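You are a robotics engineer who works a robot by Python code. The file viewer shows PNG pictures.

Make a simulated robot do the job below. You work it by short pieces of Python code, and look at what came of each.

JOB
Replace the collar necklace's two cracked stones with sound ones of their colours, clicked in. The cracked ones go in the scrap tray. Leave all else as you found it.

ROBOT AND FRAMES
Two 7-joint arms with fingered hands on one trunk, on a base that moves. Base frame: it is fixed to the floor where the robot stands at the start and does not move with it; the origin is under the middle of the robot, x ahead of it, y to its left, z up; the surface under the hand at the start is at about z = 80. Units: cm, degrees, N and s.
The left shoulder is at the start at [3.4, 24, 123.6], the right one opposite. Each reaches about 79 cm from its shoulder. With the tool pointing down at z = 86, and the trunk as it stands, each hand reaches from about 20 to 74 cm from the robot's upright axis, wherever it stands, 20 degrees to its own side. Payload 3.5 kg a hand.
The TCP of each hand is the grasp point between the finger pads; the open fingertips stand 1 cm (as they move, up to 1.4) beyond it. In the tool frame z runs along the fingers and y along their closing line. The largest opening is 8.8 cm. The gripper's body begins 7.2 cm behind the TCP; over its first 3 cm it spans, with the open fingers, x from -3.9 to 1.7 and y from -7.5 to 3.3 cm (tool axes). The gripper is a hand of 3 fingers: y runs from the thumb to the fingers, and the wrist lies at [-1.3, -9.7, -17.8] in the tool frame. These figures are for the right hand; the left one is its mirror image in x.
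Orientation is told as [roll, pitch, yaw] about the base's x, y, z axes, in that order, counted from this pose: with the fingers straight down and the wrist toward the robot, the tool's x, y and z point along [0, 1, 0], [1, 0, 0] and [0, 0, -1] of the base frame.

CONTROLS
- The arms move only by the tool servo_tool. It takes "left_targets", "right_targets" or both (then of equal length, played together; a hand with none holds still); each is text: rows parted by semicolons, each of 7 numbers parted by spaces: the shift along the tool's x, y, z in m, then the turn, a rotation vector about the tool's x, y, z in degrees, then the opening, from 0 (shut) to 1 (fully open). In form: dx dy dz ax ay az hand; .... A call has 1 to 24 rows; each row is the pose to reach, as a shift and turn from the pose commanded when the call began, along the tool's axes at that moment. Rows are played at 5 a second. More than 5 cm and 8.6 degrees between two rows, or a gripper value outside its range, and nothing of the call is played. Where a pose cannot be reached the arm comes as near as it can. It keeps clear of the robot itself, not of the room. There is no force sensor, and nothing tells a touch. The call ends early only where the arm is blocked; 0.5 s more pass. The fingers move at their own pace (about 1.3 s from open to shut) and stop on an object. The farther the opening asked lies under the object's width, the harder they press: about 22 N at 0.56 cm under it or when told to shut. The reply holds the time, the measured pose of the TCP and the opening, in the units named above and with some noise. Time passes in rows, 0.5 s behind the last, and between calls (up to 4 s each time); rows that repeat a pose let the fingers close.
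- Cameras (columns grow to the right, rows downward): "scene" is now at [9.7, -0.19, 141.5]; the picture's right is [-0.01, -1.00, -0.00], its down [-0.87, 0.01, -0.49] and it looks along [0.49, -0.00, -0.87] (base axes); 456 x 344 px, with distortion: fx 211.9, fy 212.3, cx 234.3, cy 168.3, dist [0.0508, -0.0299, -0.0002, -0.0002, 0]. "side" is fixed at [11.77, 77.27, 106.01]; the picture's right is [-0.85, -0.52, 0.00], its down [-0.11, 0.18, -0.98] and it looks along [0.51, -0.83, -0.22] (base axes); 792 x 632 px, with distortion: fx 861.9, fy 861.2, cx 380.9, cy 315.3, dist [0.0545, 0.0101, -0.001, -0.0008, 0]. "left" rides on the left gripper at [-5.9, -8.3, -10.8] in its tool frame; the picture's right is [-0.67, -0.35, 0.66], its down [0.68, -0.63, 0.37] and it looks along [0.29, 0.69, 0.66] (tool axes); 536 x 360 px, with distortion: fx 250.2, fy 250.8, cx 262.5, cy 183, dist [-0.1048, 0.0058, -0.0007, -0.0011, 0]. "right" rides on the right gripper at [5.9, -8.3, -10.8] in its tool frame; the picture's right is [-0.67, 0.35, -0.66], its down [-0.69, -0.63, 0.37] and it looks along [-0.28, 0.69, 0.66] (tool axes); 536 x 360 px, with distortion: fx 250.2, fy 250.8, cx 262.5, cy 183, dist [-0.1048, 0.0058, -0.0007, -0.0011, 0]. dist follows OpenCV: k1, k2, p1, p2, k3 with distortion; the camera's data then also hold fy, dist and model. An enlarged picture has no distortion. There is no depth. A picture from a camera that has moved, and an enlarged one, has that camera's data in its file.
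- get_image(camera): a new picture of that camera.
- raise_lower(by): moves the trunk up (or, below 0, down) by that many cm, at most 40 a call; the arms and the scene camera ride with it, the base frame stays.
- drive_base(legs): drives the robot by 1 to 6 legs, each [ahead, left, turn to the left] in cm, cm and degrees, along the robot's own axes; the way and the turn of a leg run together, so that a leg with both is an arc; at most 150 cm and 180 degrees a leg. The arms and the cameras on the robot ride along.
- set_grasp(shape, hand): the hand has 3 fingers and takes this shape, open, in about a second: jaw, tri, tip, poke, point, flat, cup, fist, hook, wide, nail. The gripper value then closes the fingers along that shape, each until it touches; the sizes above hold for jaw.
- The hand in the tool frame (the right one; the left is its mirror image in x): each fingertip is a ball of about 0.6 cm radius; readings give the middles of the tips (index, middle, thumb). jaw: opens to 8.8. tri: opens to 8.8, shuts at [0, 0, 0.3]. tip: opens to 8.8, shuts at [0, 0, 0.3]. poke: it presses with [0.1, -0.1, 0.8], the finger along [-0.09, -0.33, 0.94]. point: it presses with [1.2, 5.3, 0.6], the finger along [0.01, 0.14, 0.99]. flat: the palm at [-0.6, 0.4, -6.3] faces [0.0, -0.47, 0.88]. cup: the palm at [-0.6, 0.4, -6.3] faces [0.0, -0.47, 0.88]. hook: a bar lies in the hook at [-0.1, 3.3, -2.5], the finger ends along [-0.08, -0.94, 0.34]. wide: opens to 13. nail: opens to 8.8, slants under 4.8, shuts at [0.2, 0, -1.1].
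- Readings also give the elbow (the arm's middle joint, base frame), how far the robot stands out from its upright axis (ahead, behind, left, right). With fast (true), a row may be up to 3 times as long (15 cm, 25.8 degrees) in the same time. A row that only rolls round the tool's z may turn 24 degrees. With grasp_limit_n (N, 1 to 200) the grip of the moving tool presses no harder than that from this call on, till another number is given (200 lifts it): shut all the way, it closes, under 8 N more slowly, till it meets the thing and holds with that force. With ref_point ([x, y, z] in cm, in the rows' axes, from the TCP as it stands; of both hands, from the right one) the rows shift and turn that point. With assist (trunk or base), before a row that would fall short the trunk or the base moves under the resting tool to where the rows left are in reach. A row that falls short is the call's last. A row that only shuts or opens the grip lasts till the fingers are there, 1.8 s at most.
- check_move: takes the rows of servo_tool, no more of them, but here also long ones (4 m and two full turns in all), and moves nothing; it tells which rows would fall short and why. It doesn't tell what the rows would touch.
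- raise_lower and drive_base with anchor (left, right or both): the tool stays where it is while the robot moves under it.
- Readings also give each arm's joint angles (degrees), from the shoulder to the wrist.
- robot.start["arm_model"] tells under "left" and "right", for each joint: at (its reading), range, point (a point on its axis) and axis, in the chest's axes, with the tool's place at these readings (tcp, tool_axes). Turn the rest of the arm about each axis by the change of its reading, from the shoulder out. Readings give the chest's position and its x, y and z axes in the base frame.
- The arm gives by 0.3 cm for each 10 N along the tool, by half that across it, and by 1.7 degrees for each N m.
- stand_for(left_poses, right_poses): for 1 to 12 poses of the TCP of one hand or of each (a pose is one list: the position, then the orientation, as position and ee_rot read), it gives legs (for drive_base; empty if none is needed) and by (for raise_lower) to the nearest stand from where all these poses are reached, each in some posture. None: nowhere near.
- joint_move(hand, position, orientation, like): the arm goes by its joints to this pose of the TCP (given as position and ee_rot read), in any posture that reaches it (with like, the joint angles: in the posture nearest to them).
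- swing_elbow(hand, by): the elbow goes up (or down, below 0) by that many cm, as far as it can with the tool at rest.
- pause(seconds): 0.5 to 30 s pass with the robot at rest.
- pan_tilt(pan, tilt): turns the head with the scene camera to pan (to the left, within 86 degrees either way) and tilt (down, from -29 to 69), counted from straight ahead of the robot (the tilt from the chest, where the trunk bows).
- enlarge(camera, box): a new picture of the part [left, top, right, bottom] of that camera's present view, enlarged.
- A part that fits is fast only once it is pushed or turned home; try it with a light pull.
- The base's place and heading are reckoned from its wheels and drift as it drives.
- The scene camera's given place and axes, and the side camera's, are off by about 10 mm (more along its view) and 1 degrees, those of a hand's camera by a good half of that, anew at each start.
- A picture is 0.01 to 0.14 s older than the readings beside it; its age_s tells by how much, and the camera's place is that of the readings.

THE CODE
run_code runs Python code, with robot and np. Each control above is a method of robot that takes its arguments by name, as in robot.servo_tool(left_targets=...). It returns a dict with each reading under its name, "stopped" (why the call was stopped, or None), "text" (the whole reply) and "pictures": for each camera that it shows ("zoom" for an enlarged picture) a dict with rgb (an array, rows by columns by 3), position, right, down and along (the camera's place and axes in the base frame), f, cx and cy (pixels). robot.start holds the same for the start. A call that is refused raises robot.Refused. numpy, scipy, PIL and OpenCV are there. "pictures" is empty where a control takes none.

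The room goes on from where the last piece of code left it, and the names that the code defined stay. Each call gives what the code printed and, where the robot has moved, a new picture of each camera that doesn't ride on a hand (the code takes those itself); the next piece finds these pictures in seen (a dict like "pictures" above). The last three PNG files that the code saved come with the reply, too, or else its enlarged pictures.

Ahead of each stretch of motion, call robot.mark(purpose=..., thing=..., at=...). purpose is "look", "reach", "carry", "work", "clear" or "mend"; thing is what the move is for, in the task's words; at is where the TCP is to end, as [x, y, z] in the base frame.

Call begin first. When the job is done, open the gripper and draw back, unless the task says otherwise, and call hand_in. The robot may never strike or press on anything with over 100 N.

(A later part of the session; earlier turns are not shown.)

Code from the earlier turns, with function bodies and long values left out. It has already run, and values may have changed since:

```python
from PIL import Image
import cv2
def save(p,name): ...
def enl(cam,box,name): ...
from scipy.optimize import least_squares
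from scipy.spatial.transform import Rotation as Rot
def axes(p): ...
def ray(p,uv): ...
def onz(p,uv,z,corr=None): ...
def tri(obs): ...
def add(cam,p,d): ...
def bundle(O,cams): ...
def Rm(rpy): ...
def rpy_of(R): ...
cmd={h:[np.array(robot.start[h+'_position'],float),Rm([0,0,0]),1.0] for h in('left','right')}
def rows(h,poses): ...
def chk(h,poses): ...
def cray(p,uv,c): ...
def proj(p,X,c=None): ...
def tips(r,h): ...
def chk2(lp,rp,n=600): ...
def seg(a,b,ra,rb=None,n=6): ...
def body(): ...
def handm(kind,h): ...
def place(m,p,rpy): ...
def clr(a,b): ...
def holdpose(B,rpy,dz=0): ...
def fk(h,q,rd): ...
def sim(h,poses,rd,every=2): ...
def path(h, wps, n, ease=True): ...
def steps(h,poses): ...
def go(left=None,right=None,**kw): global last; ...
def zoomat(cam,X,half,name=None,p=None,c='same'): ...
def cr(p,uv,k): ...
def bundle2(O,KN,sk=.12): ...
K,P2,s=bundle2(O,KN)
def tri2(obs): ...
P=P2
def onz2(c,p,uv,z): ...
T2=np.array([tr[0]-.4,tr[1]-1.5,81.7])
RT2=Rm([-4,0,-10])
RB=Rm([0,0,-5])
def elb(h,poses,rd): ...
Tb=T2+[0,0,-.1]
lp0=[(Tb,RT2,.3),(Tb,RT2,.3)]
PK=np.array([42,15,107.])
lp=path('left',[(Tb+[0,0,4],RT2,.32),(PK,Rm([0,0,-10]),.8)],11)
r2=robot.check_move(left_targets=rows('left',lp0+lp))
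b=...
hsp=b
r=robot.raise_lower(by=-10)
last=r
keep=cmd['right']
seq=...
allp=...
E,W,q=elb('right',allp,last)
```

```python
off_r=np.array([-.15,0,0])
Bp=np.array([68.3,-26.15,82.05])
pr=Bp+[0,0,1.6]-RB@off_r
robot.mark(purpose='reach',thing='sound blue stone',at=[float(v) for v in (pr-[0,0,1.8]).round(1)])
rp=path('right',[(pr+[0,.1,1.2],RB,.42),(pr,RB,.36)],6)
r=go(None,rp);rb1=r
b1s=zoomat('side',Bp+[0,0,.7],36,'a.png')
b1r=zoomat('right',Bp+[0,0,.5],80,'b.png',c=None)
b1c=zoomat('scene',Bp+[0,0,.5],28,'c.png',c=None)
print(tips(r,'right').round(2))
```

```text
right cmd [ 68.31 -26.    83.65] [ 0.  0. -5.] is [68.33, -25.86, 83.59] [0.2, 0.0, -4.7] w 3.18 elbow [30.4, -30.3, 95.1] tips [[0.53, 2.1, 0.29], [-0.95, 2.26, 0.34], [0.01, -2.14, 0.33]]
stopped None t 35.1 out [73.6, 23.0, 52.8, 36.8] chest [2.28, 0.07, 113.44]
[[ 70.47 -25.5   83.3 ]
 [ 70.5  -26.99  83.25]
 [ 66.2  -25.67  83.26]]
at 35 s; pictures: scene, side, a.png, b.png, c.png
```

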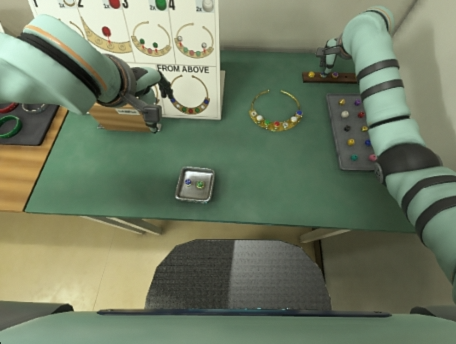

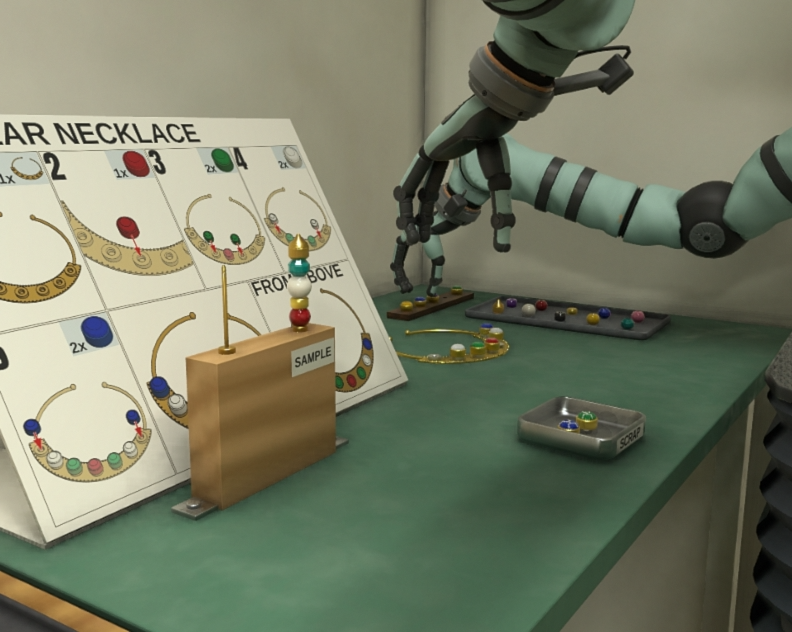

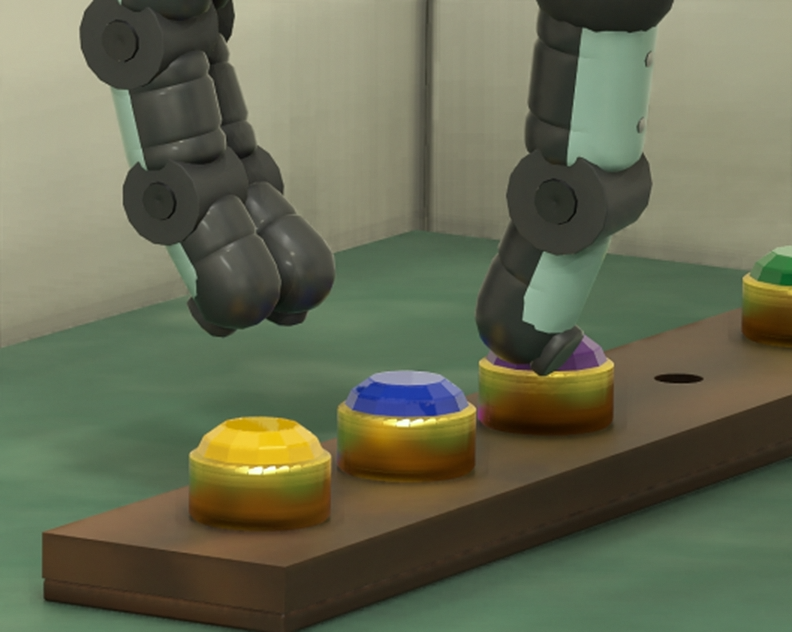

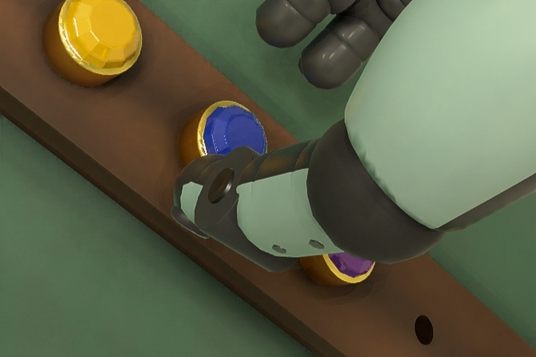

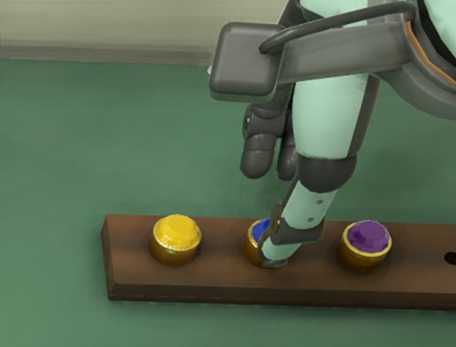

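```python
bt=tri2([('side',b1s,(406,378)),('right',b1r,(240,133))]);yt=tri2([('side',b1s,(260,424)),('right',b1r,(104,24))])
i_=tri2([('side',b1s,(238,286)),('right',b1r,(283,22))]);m_=tri2([('side',b1s,(292,270)),('right',b1r,(326,63))])
T=tips(rb1,'right');print(bt.round(2),yt.round(2),i_.round(2),m_.round(2),(i_-T[0]).round(2),(m_-T[1]).round(2))
o,d=cr(b1s,(518,320),K['side']);v=T[2]-o;print('thumb off',(-(v-d*(v@d))).round(2))
print('strip top',tri2([('side',b1s,(679,378)),('right',b1r,(424,330))]).round(2))
print('scene',onz2('scene',b1c,(178,226),82.05).round(2),onz2('scene',b1c,(370,233),82.05).round(2),onz2('scene',b1c,(256,162),83.3).round(2))
```

```text
[ 68.09 -25.78  82.21] [ 68.17 -22.22  82.2 ] [ 70.18 -25.11  83.31] [ 70.13 -26.45  83.3 ] [-0.28  0.39  0.01] [-0.37  0.54  0.05]
thumb off [ 0.06  0.06 -0.11]
strip top [ 67.89 -33.22  80.91]
scene [ 68.41 -22.75  82.05] [ 68.03 -29.94  82.05] [ 70.31 -25.55  83.3 ]
at 35 s; pictures: none, as the robot has not moved
```

```python
pg=np.array([68.35,-26.2,81.88])
rp=path('right',[(pg+[0,0,.9],RB,.33),(pg,RB,.31)],5)
r=go(None,rp)
b2s=zoomat('side',Bp+[0,0,0],30,'a.png')
b2r=zoomat('right',Bp+[0,0,0],70,'b.png',c=None)
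print(tips(r,'right').round(2))
```

```text
right cmd [ 68.35 -26.2   81.88] [ 0.  0. -5.] is [68.35, -25.99, 81.81] [0.1, -0.1, -4.7] w 2.86 elbow [30.17, -30.23, 94.81] tips [[0.46, 2.01, 0.32], [-0.92, 2.05, 0.32], [-0.08, -1.97, 0.17]]
stopped None t 36.4 out [73.5, 23.0, 52.8, 36.8] chest [2.25, 0.08, 113.45]
[[ 70.39 -25.7   81.49]
 [ 70.32 -27.07  81.49]
 [ 66.38 -25.91  81.64]]
at 36 s; pictures: scene, side, a.png, b.png
```

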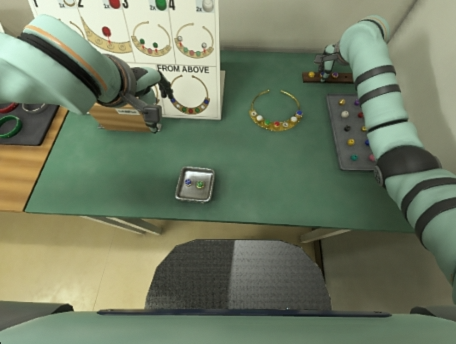

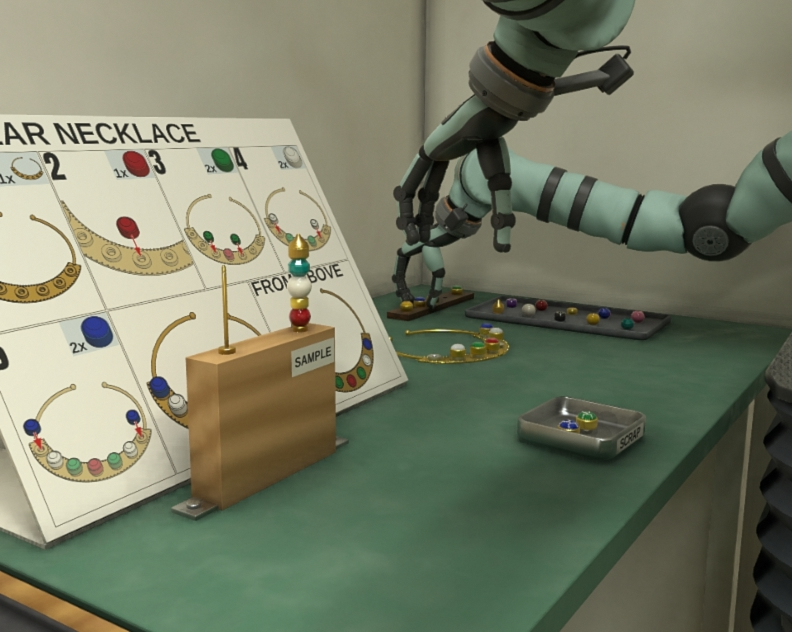

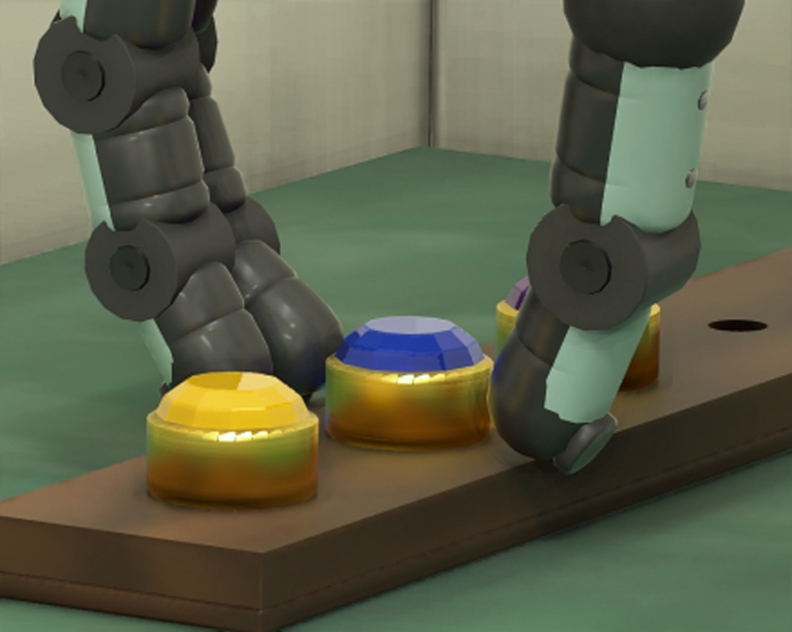

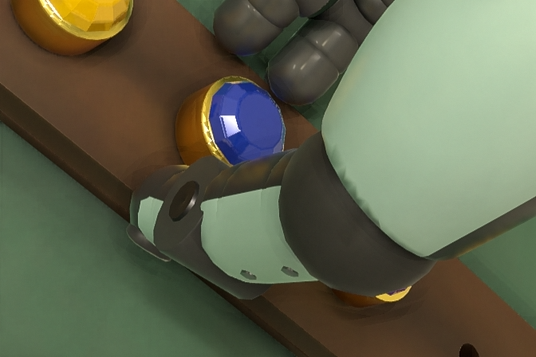

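```python
r=go(None,[(pg,RB,0)],grasp_limit_n=10)
b3s=zoomat('side',Bp+[0,0,0],30,'a.png')
b3r=zoomat('right',Bp+[0,0,0],70,'b.png',c=None)
print(tips(r,'right').round(2))
```

```text
right cmd [ 68.35 -26.2   81.88] [ 0.  0. -5.] is [68.33, -25.97, 81.8] [0.2, -0.1, -4.7] w 2.24 elbow [30.17, -30.23, 94.81] tips [[0.52, 1.43, 0.45], [-0.81, 1.71, 0.29], [0.01, -1.92, 0.2]]
stopped None t 37.3 out [73.3, 23.0, 52.8, 36.8] chest [2.24, 0.09, 113.44]
[[ 69.8  -25.57  81.35]
 [ 69.97 -26.92  81.51]
 [ 66.42 -25.8   81.6 ]]
at 37 s; pictures: scene, side, a.png, b.png
```

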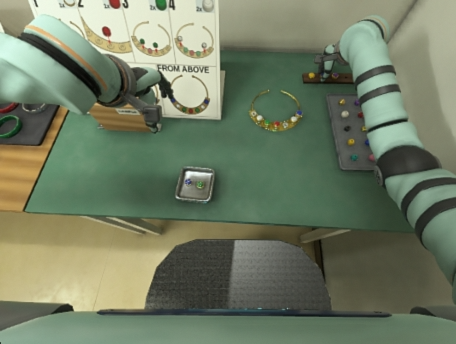

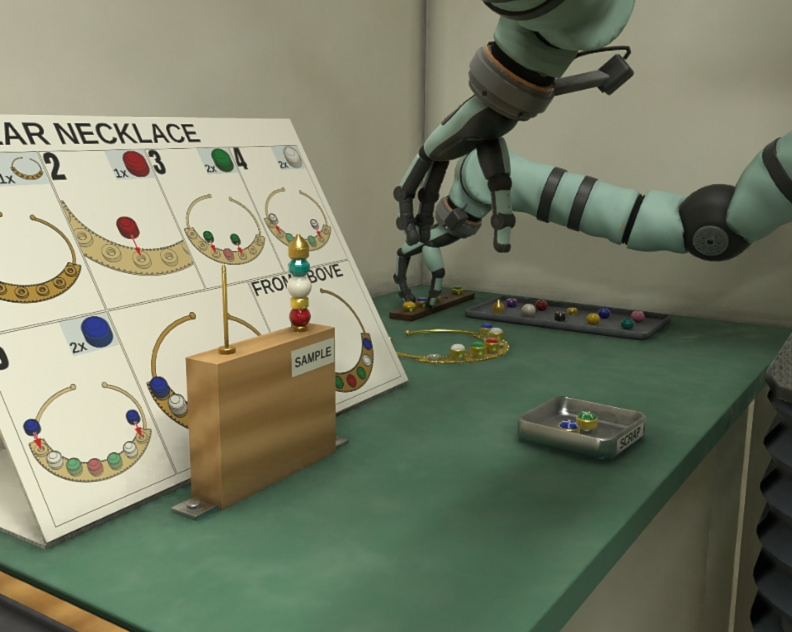

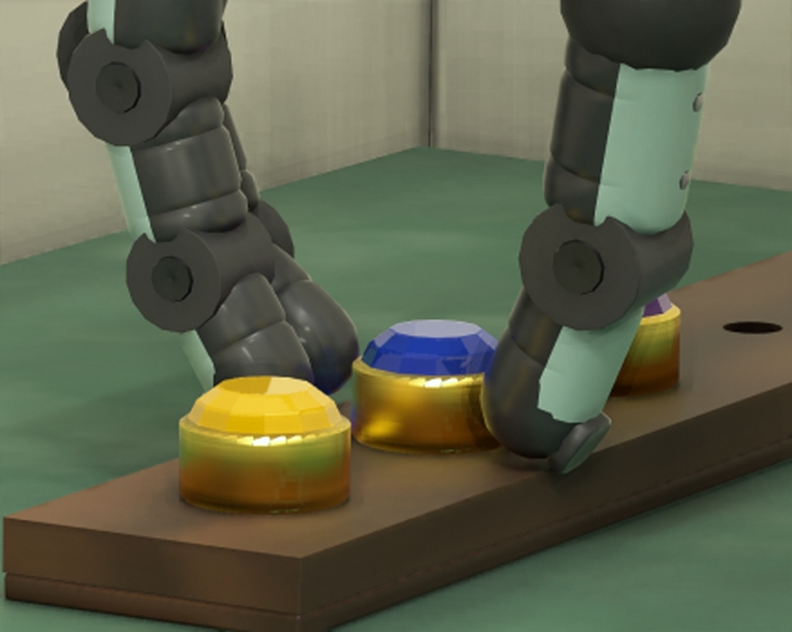

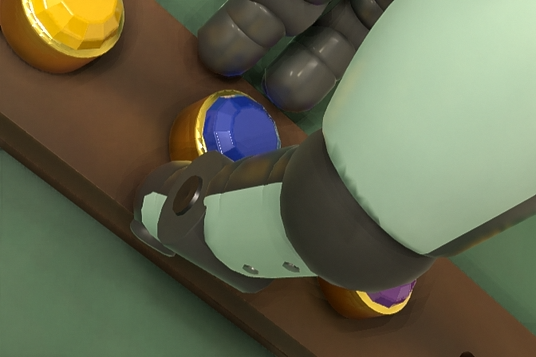

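```python
pg2=pg+[-.28,0,.21]
robot.mark(purpose='mend',thing='sound blue stone',at=[float(v) for v in pg2.round(1)])
r=go(None,[(pg,RB,.33),(pg2,RB,.33),(pg2,RB,.33),(pg2,RB,0)],grasp_limit_n=8)
b3s=zoomat('side',Bp+[0,0,0],30,'a.png')
b3r=zoomat('right',Bp+[0,0,0],70,'b.png',c=None)
print(tips(r,'right').round(2))
```

```text
right cmd [ 68.07 -26.2   82.09] [ 0.  0. -5.] is [68.12, -26.03, 81.95] [0.2, 0.0, -4.7] w 0.89 elbow [30.27, -30.41, 94.18] tips [[0.52, 0.83, 0.44], [-0.97, 1.1, 0.51], [0.04, -1.57, 0.35]]
stopped None t 39.6 out [72.5, 23.0, 52.8, 36.9] chest [2.28, 0.07, 113.44]
[[ 68.99 -25.58  81.51]
 [ 69.14 -27.09  81.44]
 [ 66.56 -25.86  81.6 ]]
at 40 s; pictures: scene, side, a.png, b.png
```

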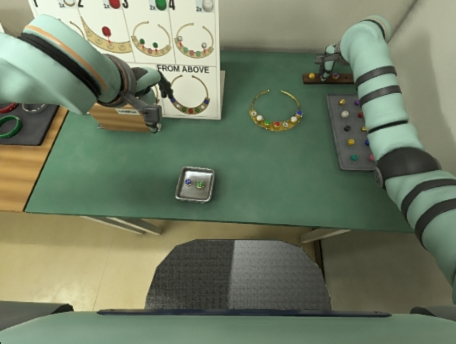

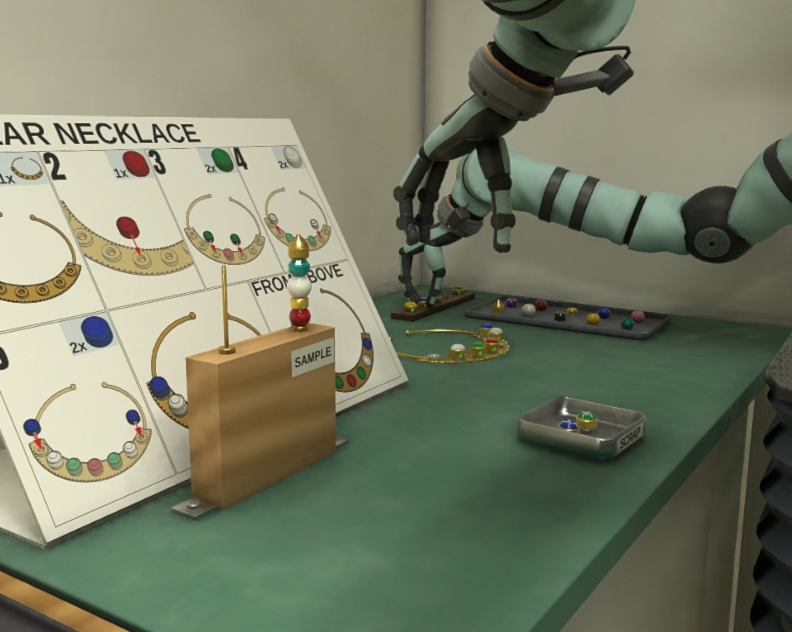

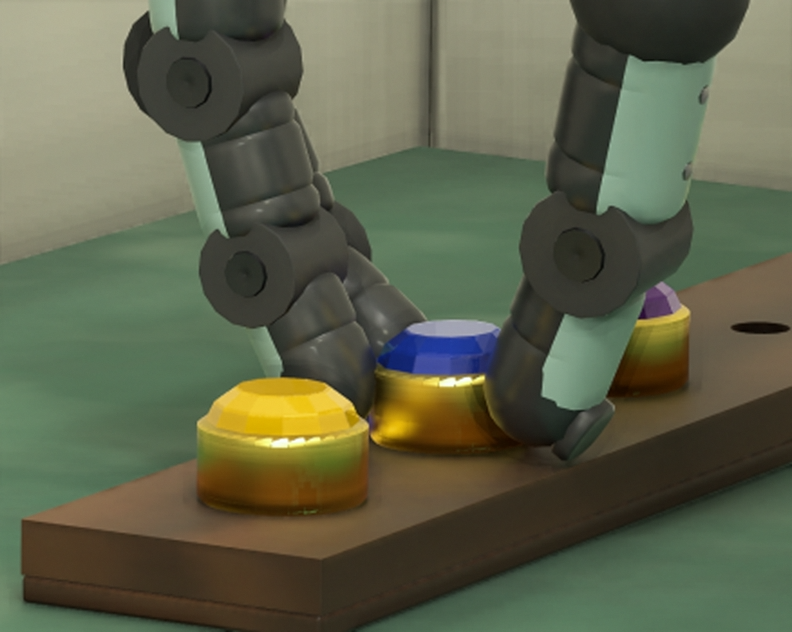

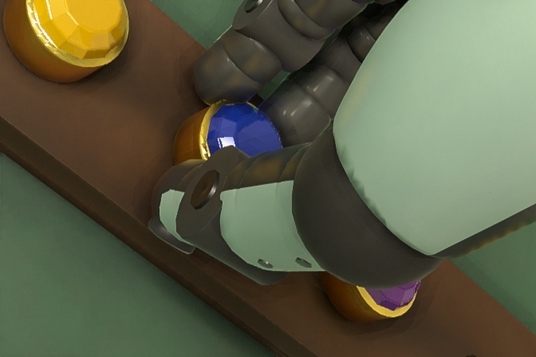

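```python
robot.mark(purpose='carry',thing='sound blue stone',at=[54.3,-4.5,82.5])
r=go(None,[(pg2+[0,0,dz],RB,0) for dz in(.25,.7,1.4,2.2)]);rb4=r
b4s=zoomat('side',Bp+[0,0,1.5],30,'a.png')
b4r=zoomat('right',Bp+[0,0,2],70,'b.png',c=None)
n2=zoomat('scene',P['S3']+[2,0,-1],32,'c.png',c=None)
print(tips(r,'right').round(2))
```

```text
right cmd [ 68.07 -26.2   84.29] [ 0.  0. -5.] is [68.23, -26.17, 84.26] [0.2, 0.0, -4.7] w 0.88 elbow [30.55, -30.38, 95.15] tips [[0.48, 0.99, 0.3], [-0.89, 1.06, 0.44], [0.03, -1.31, 0.24]]
stopped None t 40.8 out [72.5, 23.0, 52.8, 36.9] chest [2.28, 0.07, 113.44]
[[ 69.26 -25.77  83.96]
 [ 69.21 -27.14  83.82]
 [ 66.93 -26.03  84.02]]
at 41 s; pictures: scene, side, a.png, b.png, c.png
```

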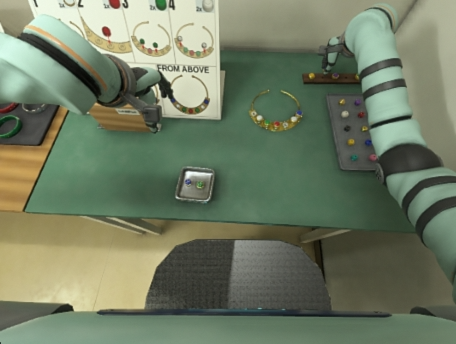

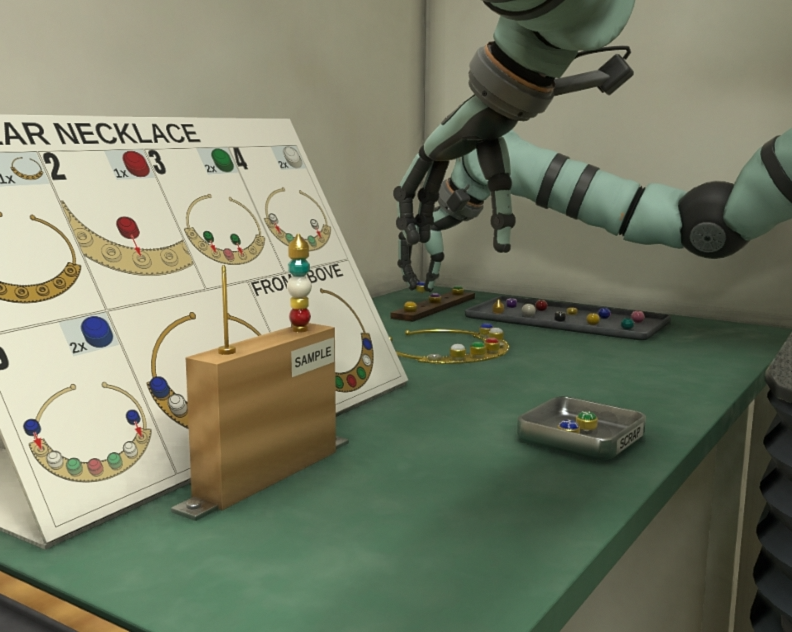

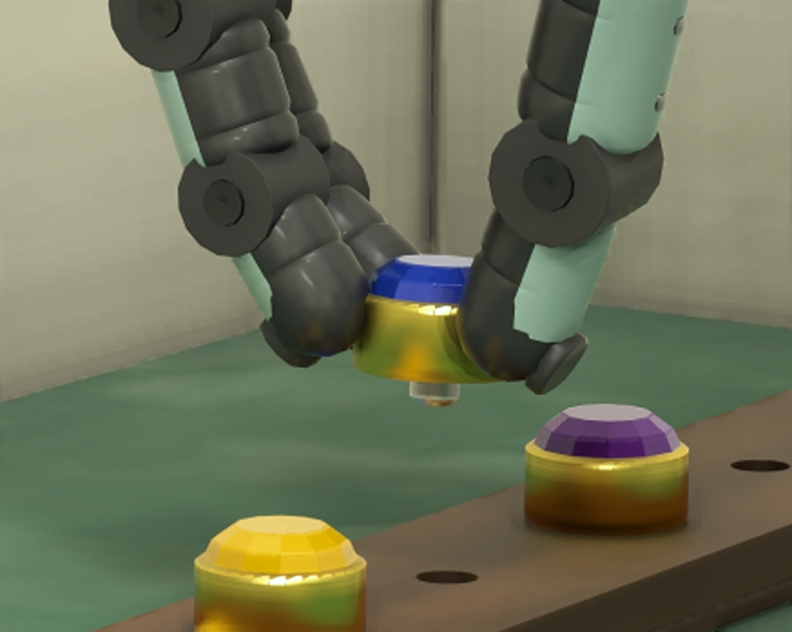

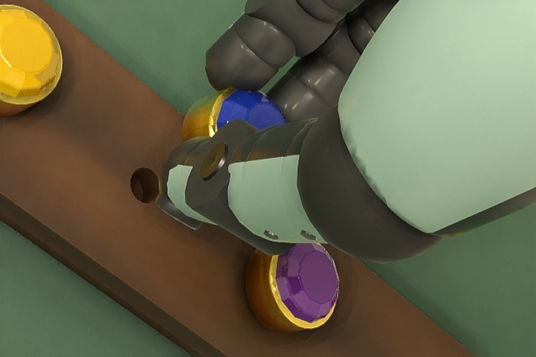

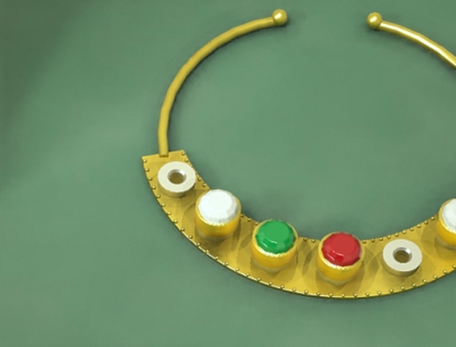

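```python
sk=zoomat('side',P['S1']+[0,0,-1],30,'c.png')
print('socket by scene',onz2('scene',n2,(177,176),80.7).round(2),'S2',onz2('scene',n2,(217,204),81.9).round(2),'sock5',onz2('scene',n2,(402,256),80.7).round(2))
K1=np.array([54.35,-4.65,80.7]);RP1=Rm([0,0,-22])
pr=K1+[0,0,2.5]-RP1@np.array([-.15,0,0])
rp=path('right',[(cmd['right'][0]+[-1,1.5,1.6],RB,0),([60,-13,87],Rm([0,0,-15]),0),(pr+[.3,-.5,1.8],RP1,0),(pr,RP1,0)],15)
print(steps('right',rp));E,W,q=elb('right',rp,last);print(E[-1].round(1),E[:,2].min())
r2=robot.check_move(right_targets=rows('right',rp));print(r2['text'][:150])
if r2['text'].startswith('every'):
    r=go(None,rp);rb5=r
    b5s=zoomat('side',K1+[0,0,1],26,'a.png')
    b5r=zoomat('right',K1+[0,0,1],70,'b.png',c=None)
    b5l=zoomat('left',K1+[0,0,1],45,'d.png',c=None)
    print(tips(r,'right').round(2))
```

```text
socket by scene [54.49 -4.67 80.7 ] S2 [52.18 -6.07 81.9 ] sock5 [ 50.56 -13.45  80.7 ]
(np.float64(2.96), np.float64(2.5))
[ 23.2 -16.2  88.6] 88.55758003972804
every row is in reach
right fingertips at the last pose, as now bent (base frame): [[55.6, -4.4, 82.8], [55.1, -5.7, 82.7], [53.2, -4.0, 82.8]]
right cmd [54.41 -4.51 83.2 ] [  0.   0. -22.] is [54.43, -4.45, 83.11] [0.0, -0.1, -22.0] w 0.86 elbow [29.31, -24.65, 92.28] tips [[0.49, 0.96, 0.26], [-0.97, 1.13, 0.3], [0.03, -1.31, 0.24]]
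stopped None t 44.9 out [58.4, 23.0, 52.9, 31.3] chest [2.17, 0.17, 113.34]
[[55.5  -4.36 82.85]
 [55.11 -5.77 82.81]
 [53.23 -3.93 82.87]]
at 45 s; pictures: scene, side, a.png, b.png, d.png
```

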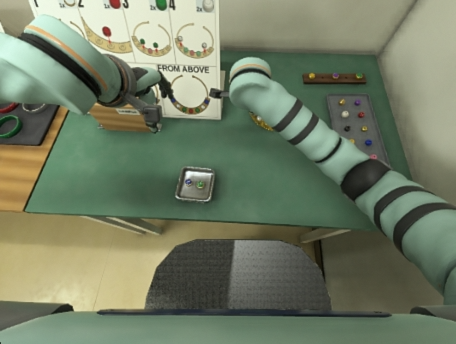

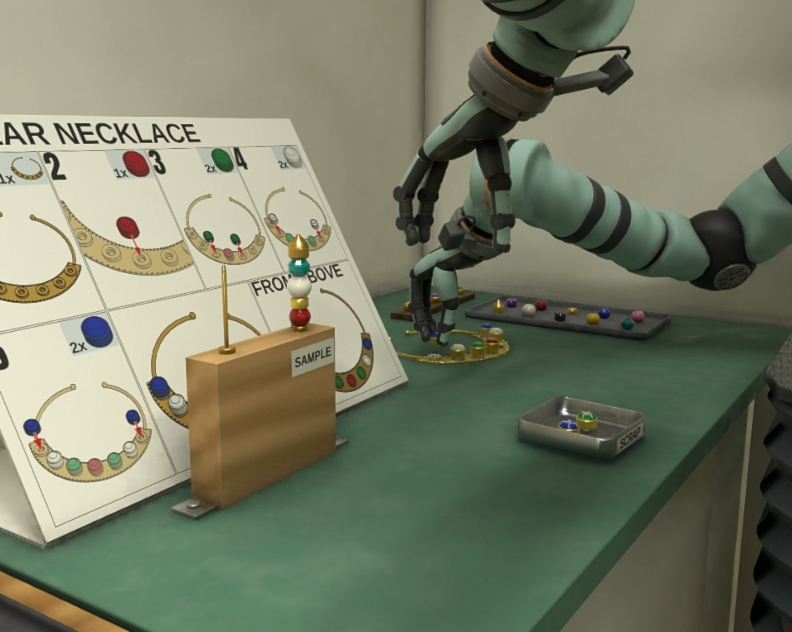

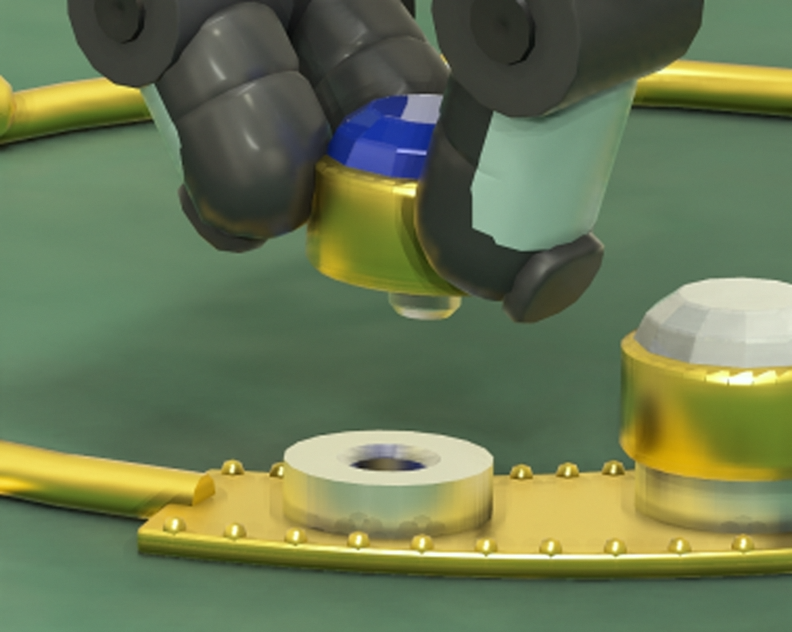

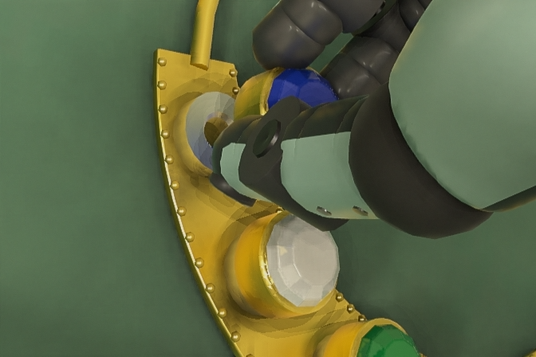

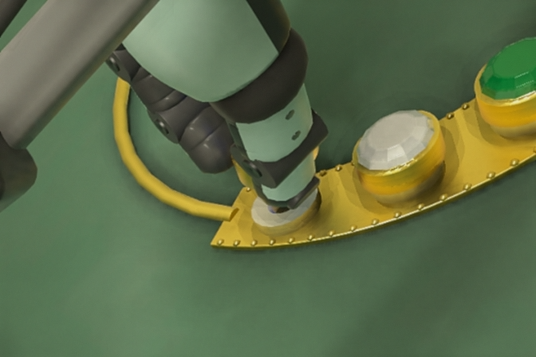

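```python
def zc(cam,X,half,name):
    p=robot.get_image(camera=cam)['pictures'][cam]
    v=np.array(X,float)-p['position']-axes(p).T@K[cam][:3]
    v=axes(p).T@Rot.from_rotvec(K[cam][3:]).inv().apply(axes(p)@v)
    z=zoomat(cam,v+p['position'],half,None,p=p,c=None)
    im=cv2.resize(np.asarray(z['rgb']).astype(np.uint8),None,fx=2,fy=2,interpolation=cv2.INTER_CUBIC) if cam!='side' else np.asarray(z['rgb']).astype(np.uint8)
    z=dict(z)
    if cam!='side':
        z['f']*=2;z['cx']=z['cx']*2+.5;z['cy']=z['cy']*2+.5
    z['rgb']=im;save(z,name);return z
cR=zc('right',K1+[0,0,1.6],42,'a.png')
cL=zc('left',K1+[0,0,1.3],30,'b.png')
```

```text
at 45 s; pictures: a.png, b.png
```

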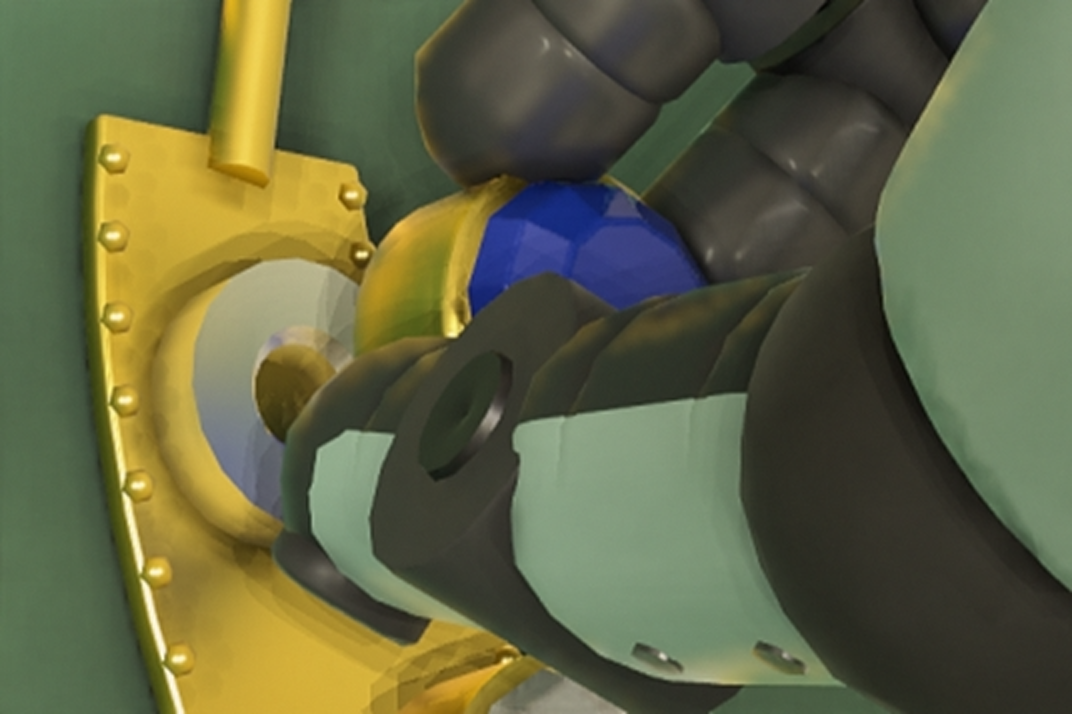

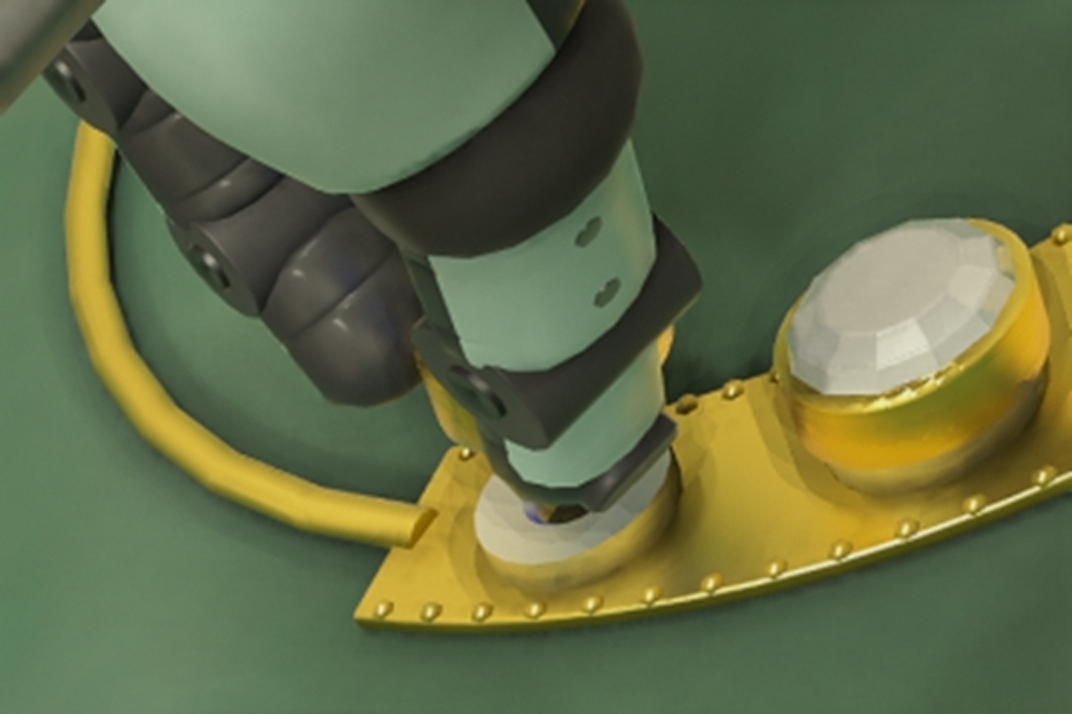

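```python
def pj(c,p,X):
    A=axes(p);v=(np.atleast_2d(X)-p['position'])@A.T-K[c][:3]
    v=Rot.from_rotvec(K[c][3:]).inv().apply(v)
    return np.c_[p['cx']+p['f']*v[:,0]/v[:,2],p['cy']+p['f']*v[:,1]/v[:,2]],v[:,2].mean()/p['f']
th=np.linspace(0,2*np.pi,360,endpoint=False)
def circ(c0,tilt,rad,z): return Rot.from_rotvec([tilt[0],tilt[1],0]).apply(np.c_[rad*np.cos(th),rad*np.sin(th),np.full(len(th),z)])+c0
DIM=dict(bot=(.875,0.02),dome=(.785,.79),top=(.42,1.14),stud=(0.,-.42),sock=(.76,0),topc=(0.,1.14),sockc=(0.,0))
def cdist(c,p,Cc,pts,off):
    uv,sc=pj(c,p,Cc);uv=uv+off/sc;out=[]
    for q in pts:
        d=uv-q;i=np.argmin((d**2).sum(1));t=uv[(i+1)%360]-uv[i-1]
        if np.linalg.norm(t)<1e-6: out+=list(d[i]*sc)
        else: out.append((d[i][0]*t[1]-d[i][1]*t[0])/np.linalg.norm(t)*sc)
    return out
def fit(views,sock0,st0,name='a.png'):
    n=len(views)
    def res(x):
        r=list((x[8:11]-sock0)/.15)+list(x[3:5]/.15)+list(x[11:]/.15)+list(x[5:8])
        for i,(c,p,F) in enumerate(views):
            off=x[11+2*i:13+2*i]
            for k,pts in F.items():
                Cc=circ(x[8:11],(0,0),*DIM[k]) if k.startswith('sock') else circ(x[:3],x[3:5],*DIM[k])
                r+=[v/.02 for v in cdist(c,p,Cc,np.array(pts,float),off)]
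        return np.array(r)
    s=least_squares(res,np.r_[st0,0,0,0,0,0,sock0,np.zeros(2*n)],loss='soft_l1',diff_step=None)
    x=s.x;ims=[]
    for i,(c,p,F) in enumerate(views):
        im=np.asarray(p['rgb']).astype(np.uint8).copy()
        for k in('bot','dome','top','sock'):
            Cc=circ(x[8:11],(0,0),*DIM[k]) if k=='sock' else circ(x[:3],x[3:5],*DIM[k])
            uv,sc=pj(c,p,Cc);cv2.polylines(im,[np.round(uv+x[11+2*i:13+2*i]/sc).astype(np.int32)],True,(255,0,0),1)
        ims.append(cv2.resize(im,(int(im.shape[1]*480/im.shape[0]),480),interpolation=cv2.INTER_AREA))
    Image.fromarray(np.hstack(ims)).save(name)
    stud=circ(x[:3],x[3:5],0,-.42)[0]
    print('cost',round(s.cost,1),'stone bottom',x[:3].round(2),'tilt',np.degrees(x[3:5]).round(1),'socket',x[8:11].round(2),'stud-socket',(stud-x[8:11]).round(2),'offs',x[11:].round(2))
    return x,stud-x[8:11]
V=[('side',b5s,dict(sock=[(284,458),(493,461),(388,431),(388,486),(320,478),(455,481)],bot=[(308,255),(325,277),(370,290),(420,295),(455,295)],stud=[(425,314)],dome=[(328,156),(345,168),(385,176),(420,179)])),
('right',cR,dict(sock=[(193,365),(210,297),(250,266),(300,260),(340,277),(205,430),(235,485),(275,517)],bot=[(357,335),(359,290),(375,252),(400,222)],dome=[(470,310),(472,265),(488,222),(520,192)],top=[(573,270),(583,240),(610,222),(650,228),(685,258)])),
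('left',cL,dict(sock=[(476,522),(490,553),(530,563),(590,548),(640,512),(668,465),(492,478)],bot=[(440,420),(460,444),(668,358)]))]
x,dl=fit(V,K1,np.array([54.25,-4.75,82.2]))
```

```text
cost 19.6 stone bottom [54.06 -4.55 82.25] tilt [ 1.  -1.4] socket [54.28 -4.44 80.75] stud-socket [-0.2  -0.11  1.08] offs [ 0.01  0.07 -0.12 -0.25  0.09 -0.11]
at 45 s; pictures: none, as the robot has not moved
```

View /workdir/runs/start0/a.png

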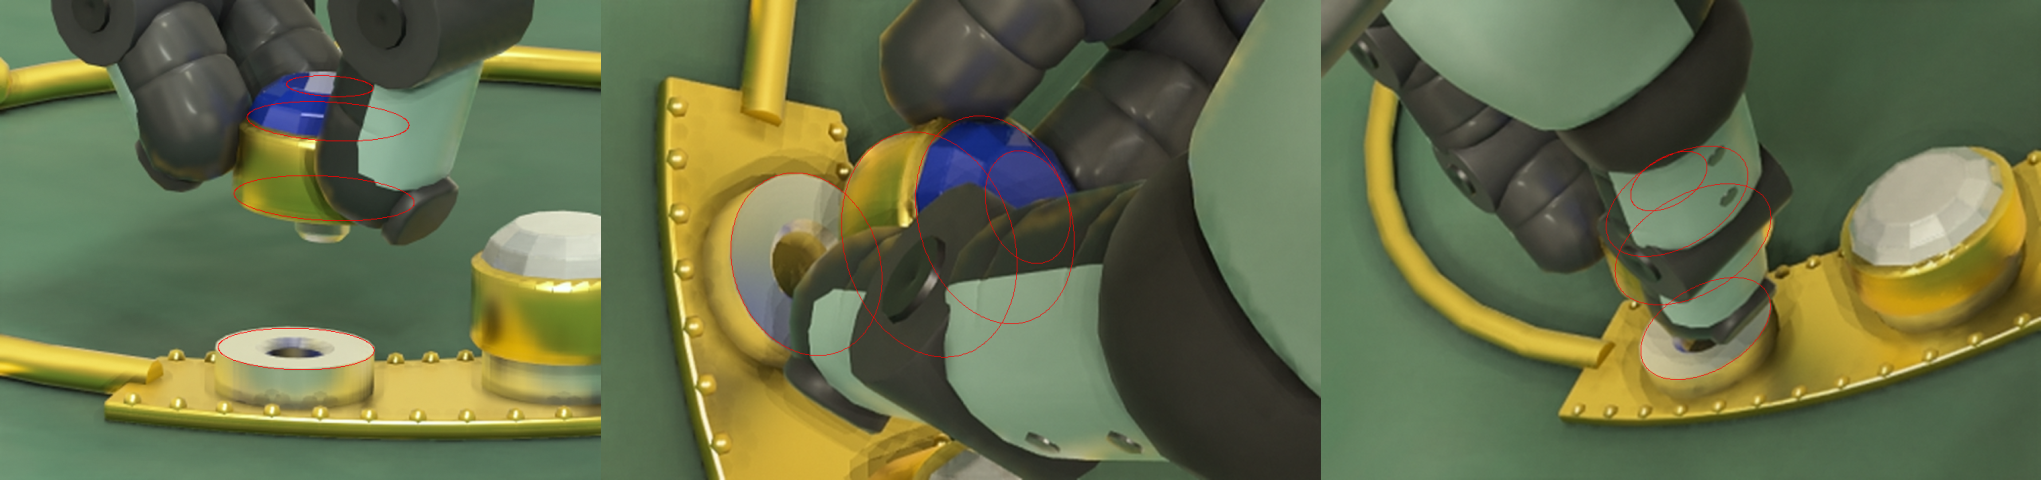

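```python
pa=cmd['right'][0]+[.21,.11,-.95]
robot.mark(purpose='carry',thing='sound blue stone',at=[float(v) for v in pa.round(1)])
r=go(None,[(pa+[-.05,-.03,.6],RP1,0),(pa+[0,0,.25],RP1,0),(pa,RP1,0)])
b6s=zoomat('side',K1+[0,0,.6],26,'a.png')
cR=zc('right',K1+[0,0,1.],42,'b.png')
cL=zc('left',K1+[0,0,1.],30,'c.png')
```

```text
right cmd [54.62 -4.4  82.25] [  0.   0. -22.] is [54.7, -4.38, 82.18] [0.0, -0.1, -22.0] w 0.86 elbow [28.84, -24.86, 92.24] tips [[0.49, 0.96, 0.26], [-0.97, 1.13, 0.3], [0.03, -1.31, 0.24]]
stopped None t 45.9 out [58.6, 23.0, 52.9, 31.4] chest [2.17, 0.17, 113.34]
at 46 s; pictures: scene, side, a.png, b.png, c.png
```

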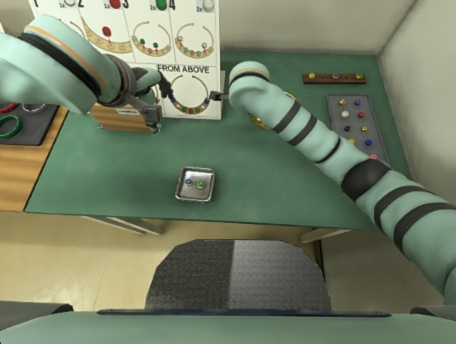

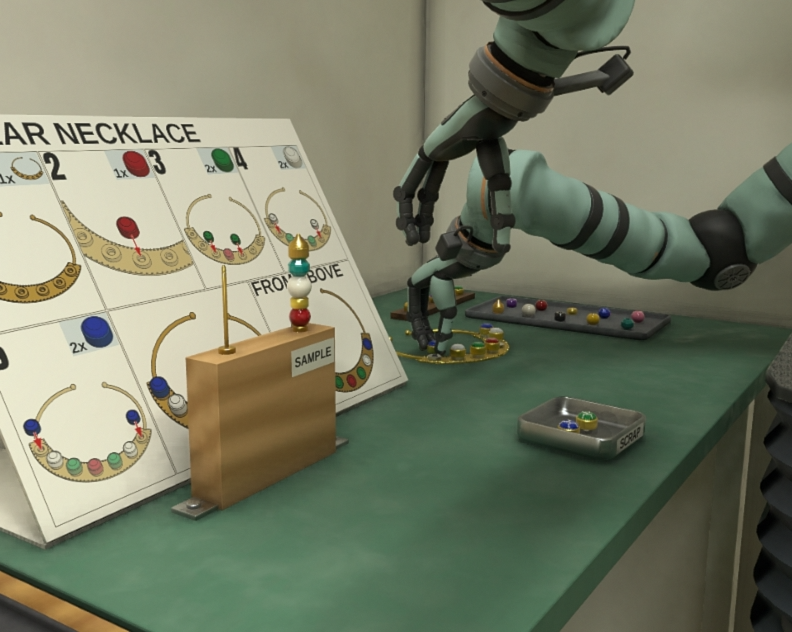

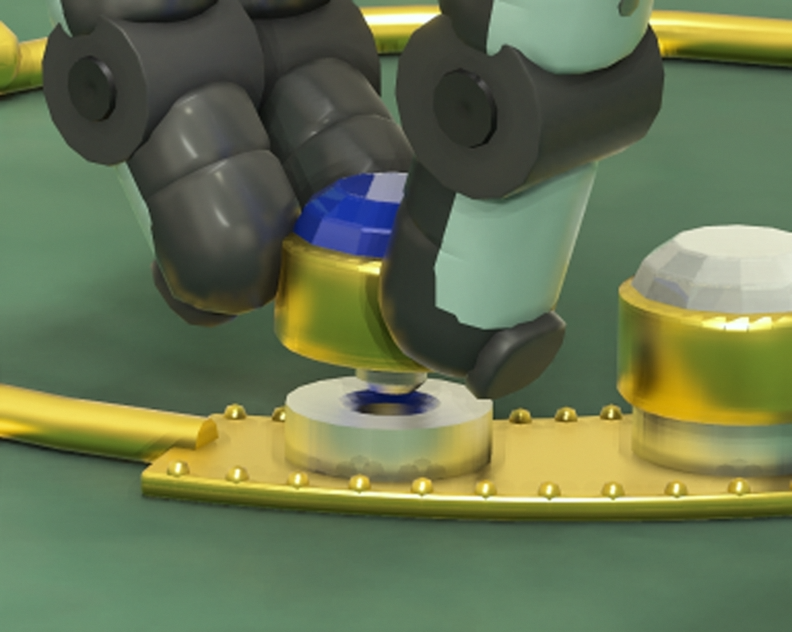

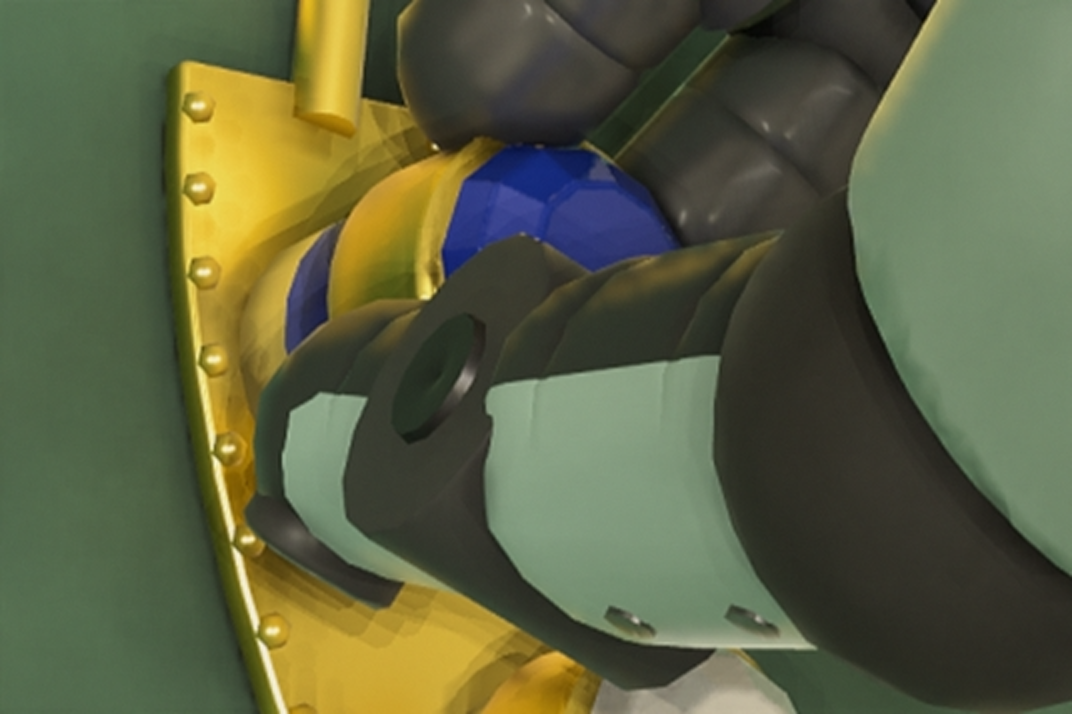

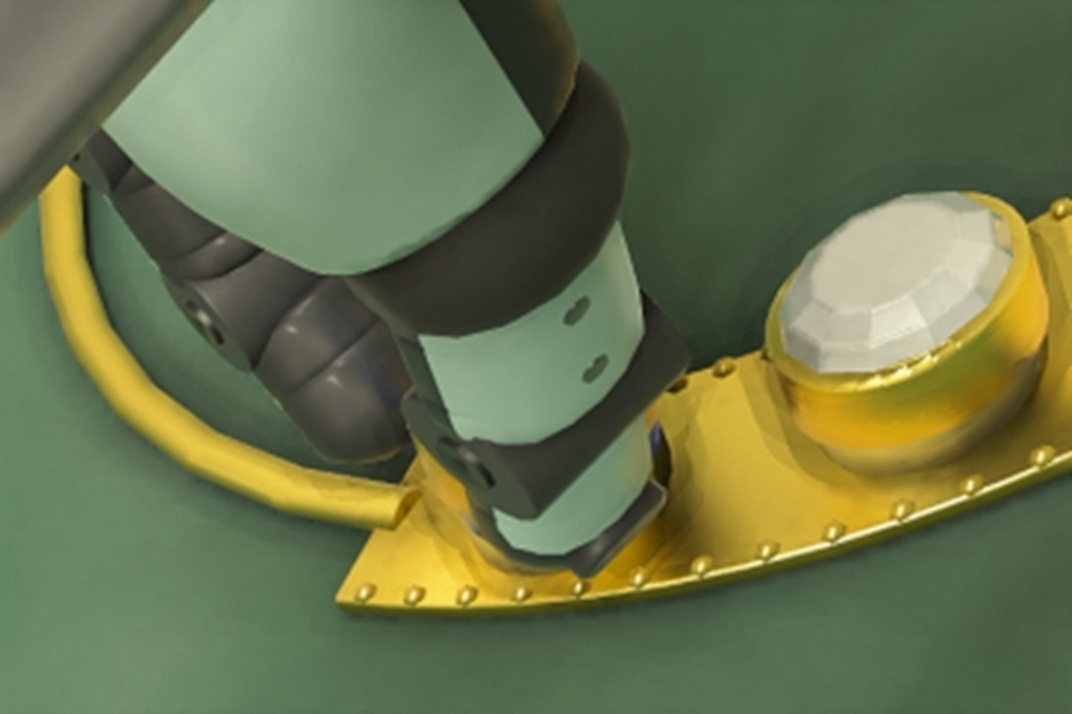

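```python
robot.mark(purpose='work',thing='sound blue stone (click it in)',at=[float(v) for v in (pa-[0,0,.6]).round(1)])
r=go(None,[(pa-[0,0,dz],RP1,0) for dz in(.2,.4)])
a=zoomat('side',K1+[0,0,.6],26,'a.png')
r=go(None,[(pa-[0,0,dz],RP1,0) for dz in(.55,.75,.95)],grasp_limit_n=16)
b7s=zoomat('side',K1+[0,0,.6],26,'b.png')
cR=zc('right',K1+[0,0,.8],42,'c.png')
```

```text
right cmd [54.62 -4.4  81.85] [  0.   0. -22.] is [54.67, -4.36, 81.69] [-0.1, -0.1, -22.0] w 0.87 elbow [28.99, -24.88, 92.03] tips [[0.49, 0.96, 0.26], [-1.03, 0.99, 0.32], [0.03, -1.31, 0.24]]
stopped None t 46.6 out [58.6, 23.0, 52.9, 31.4] chest [2.16, 0.17, 113.34]
right cmd [54.62 -4.4  81.3 ] [  0.   0. -22.] is [54.62, -4.46, 81.44] [0.1, -0.2, -22.0] w 0.87 elbow [28.7, -24.6, 92.24] tips [[0.58, 0.81, 0.31], [-0.98, 1.12, 0.31], [0.05, -1.23, 0.22]]
stopped None t 47.4 out [58.6, 23.0, 52.9, 31.4] chest [2.01, 0.1, 113.33]
at 47 s; pictures: scene, side, a.png, b.png, c.png
```

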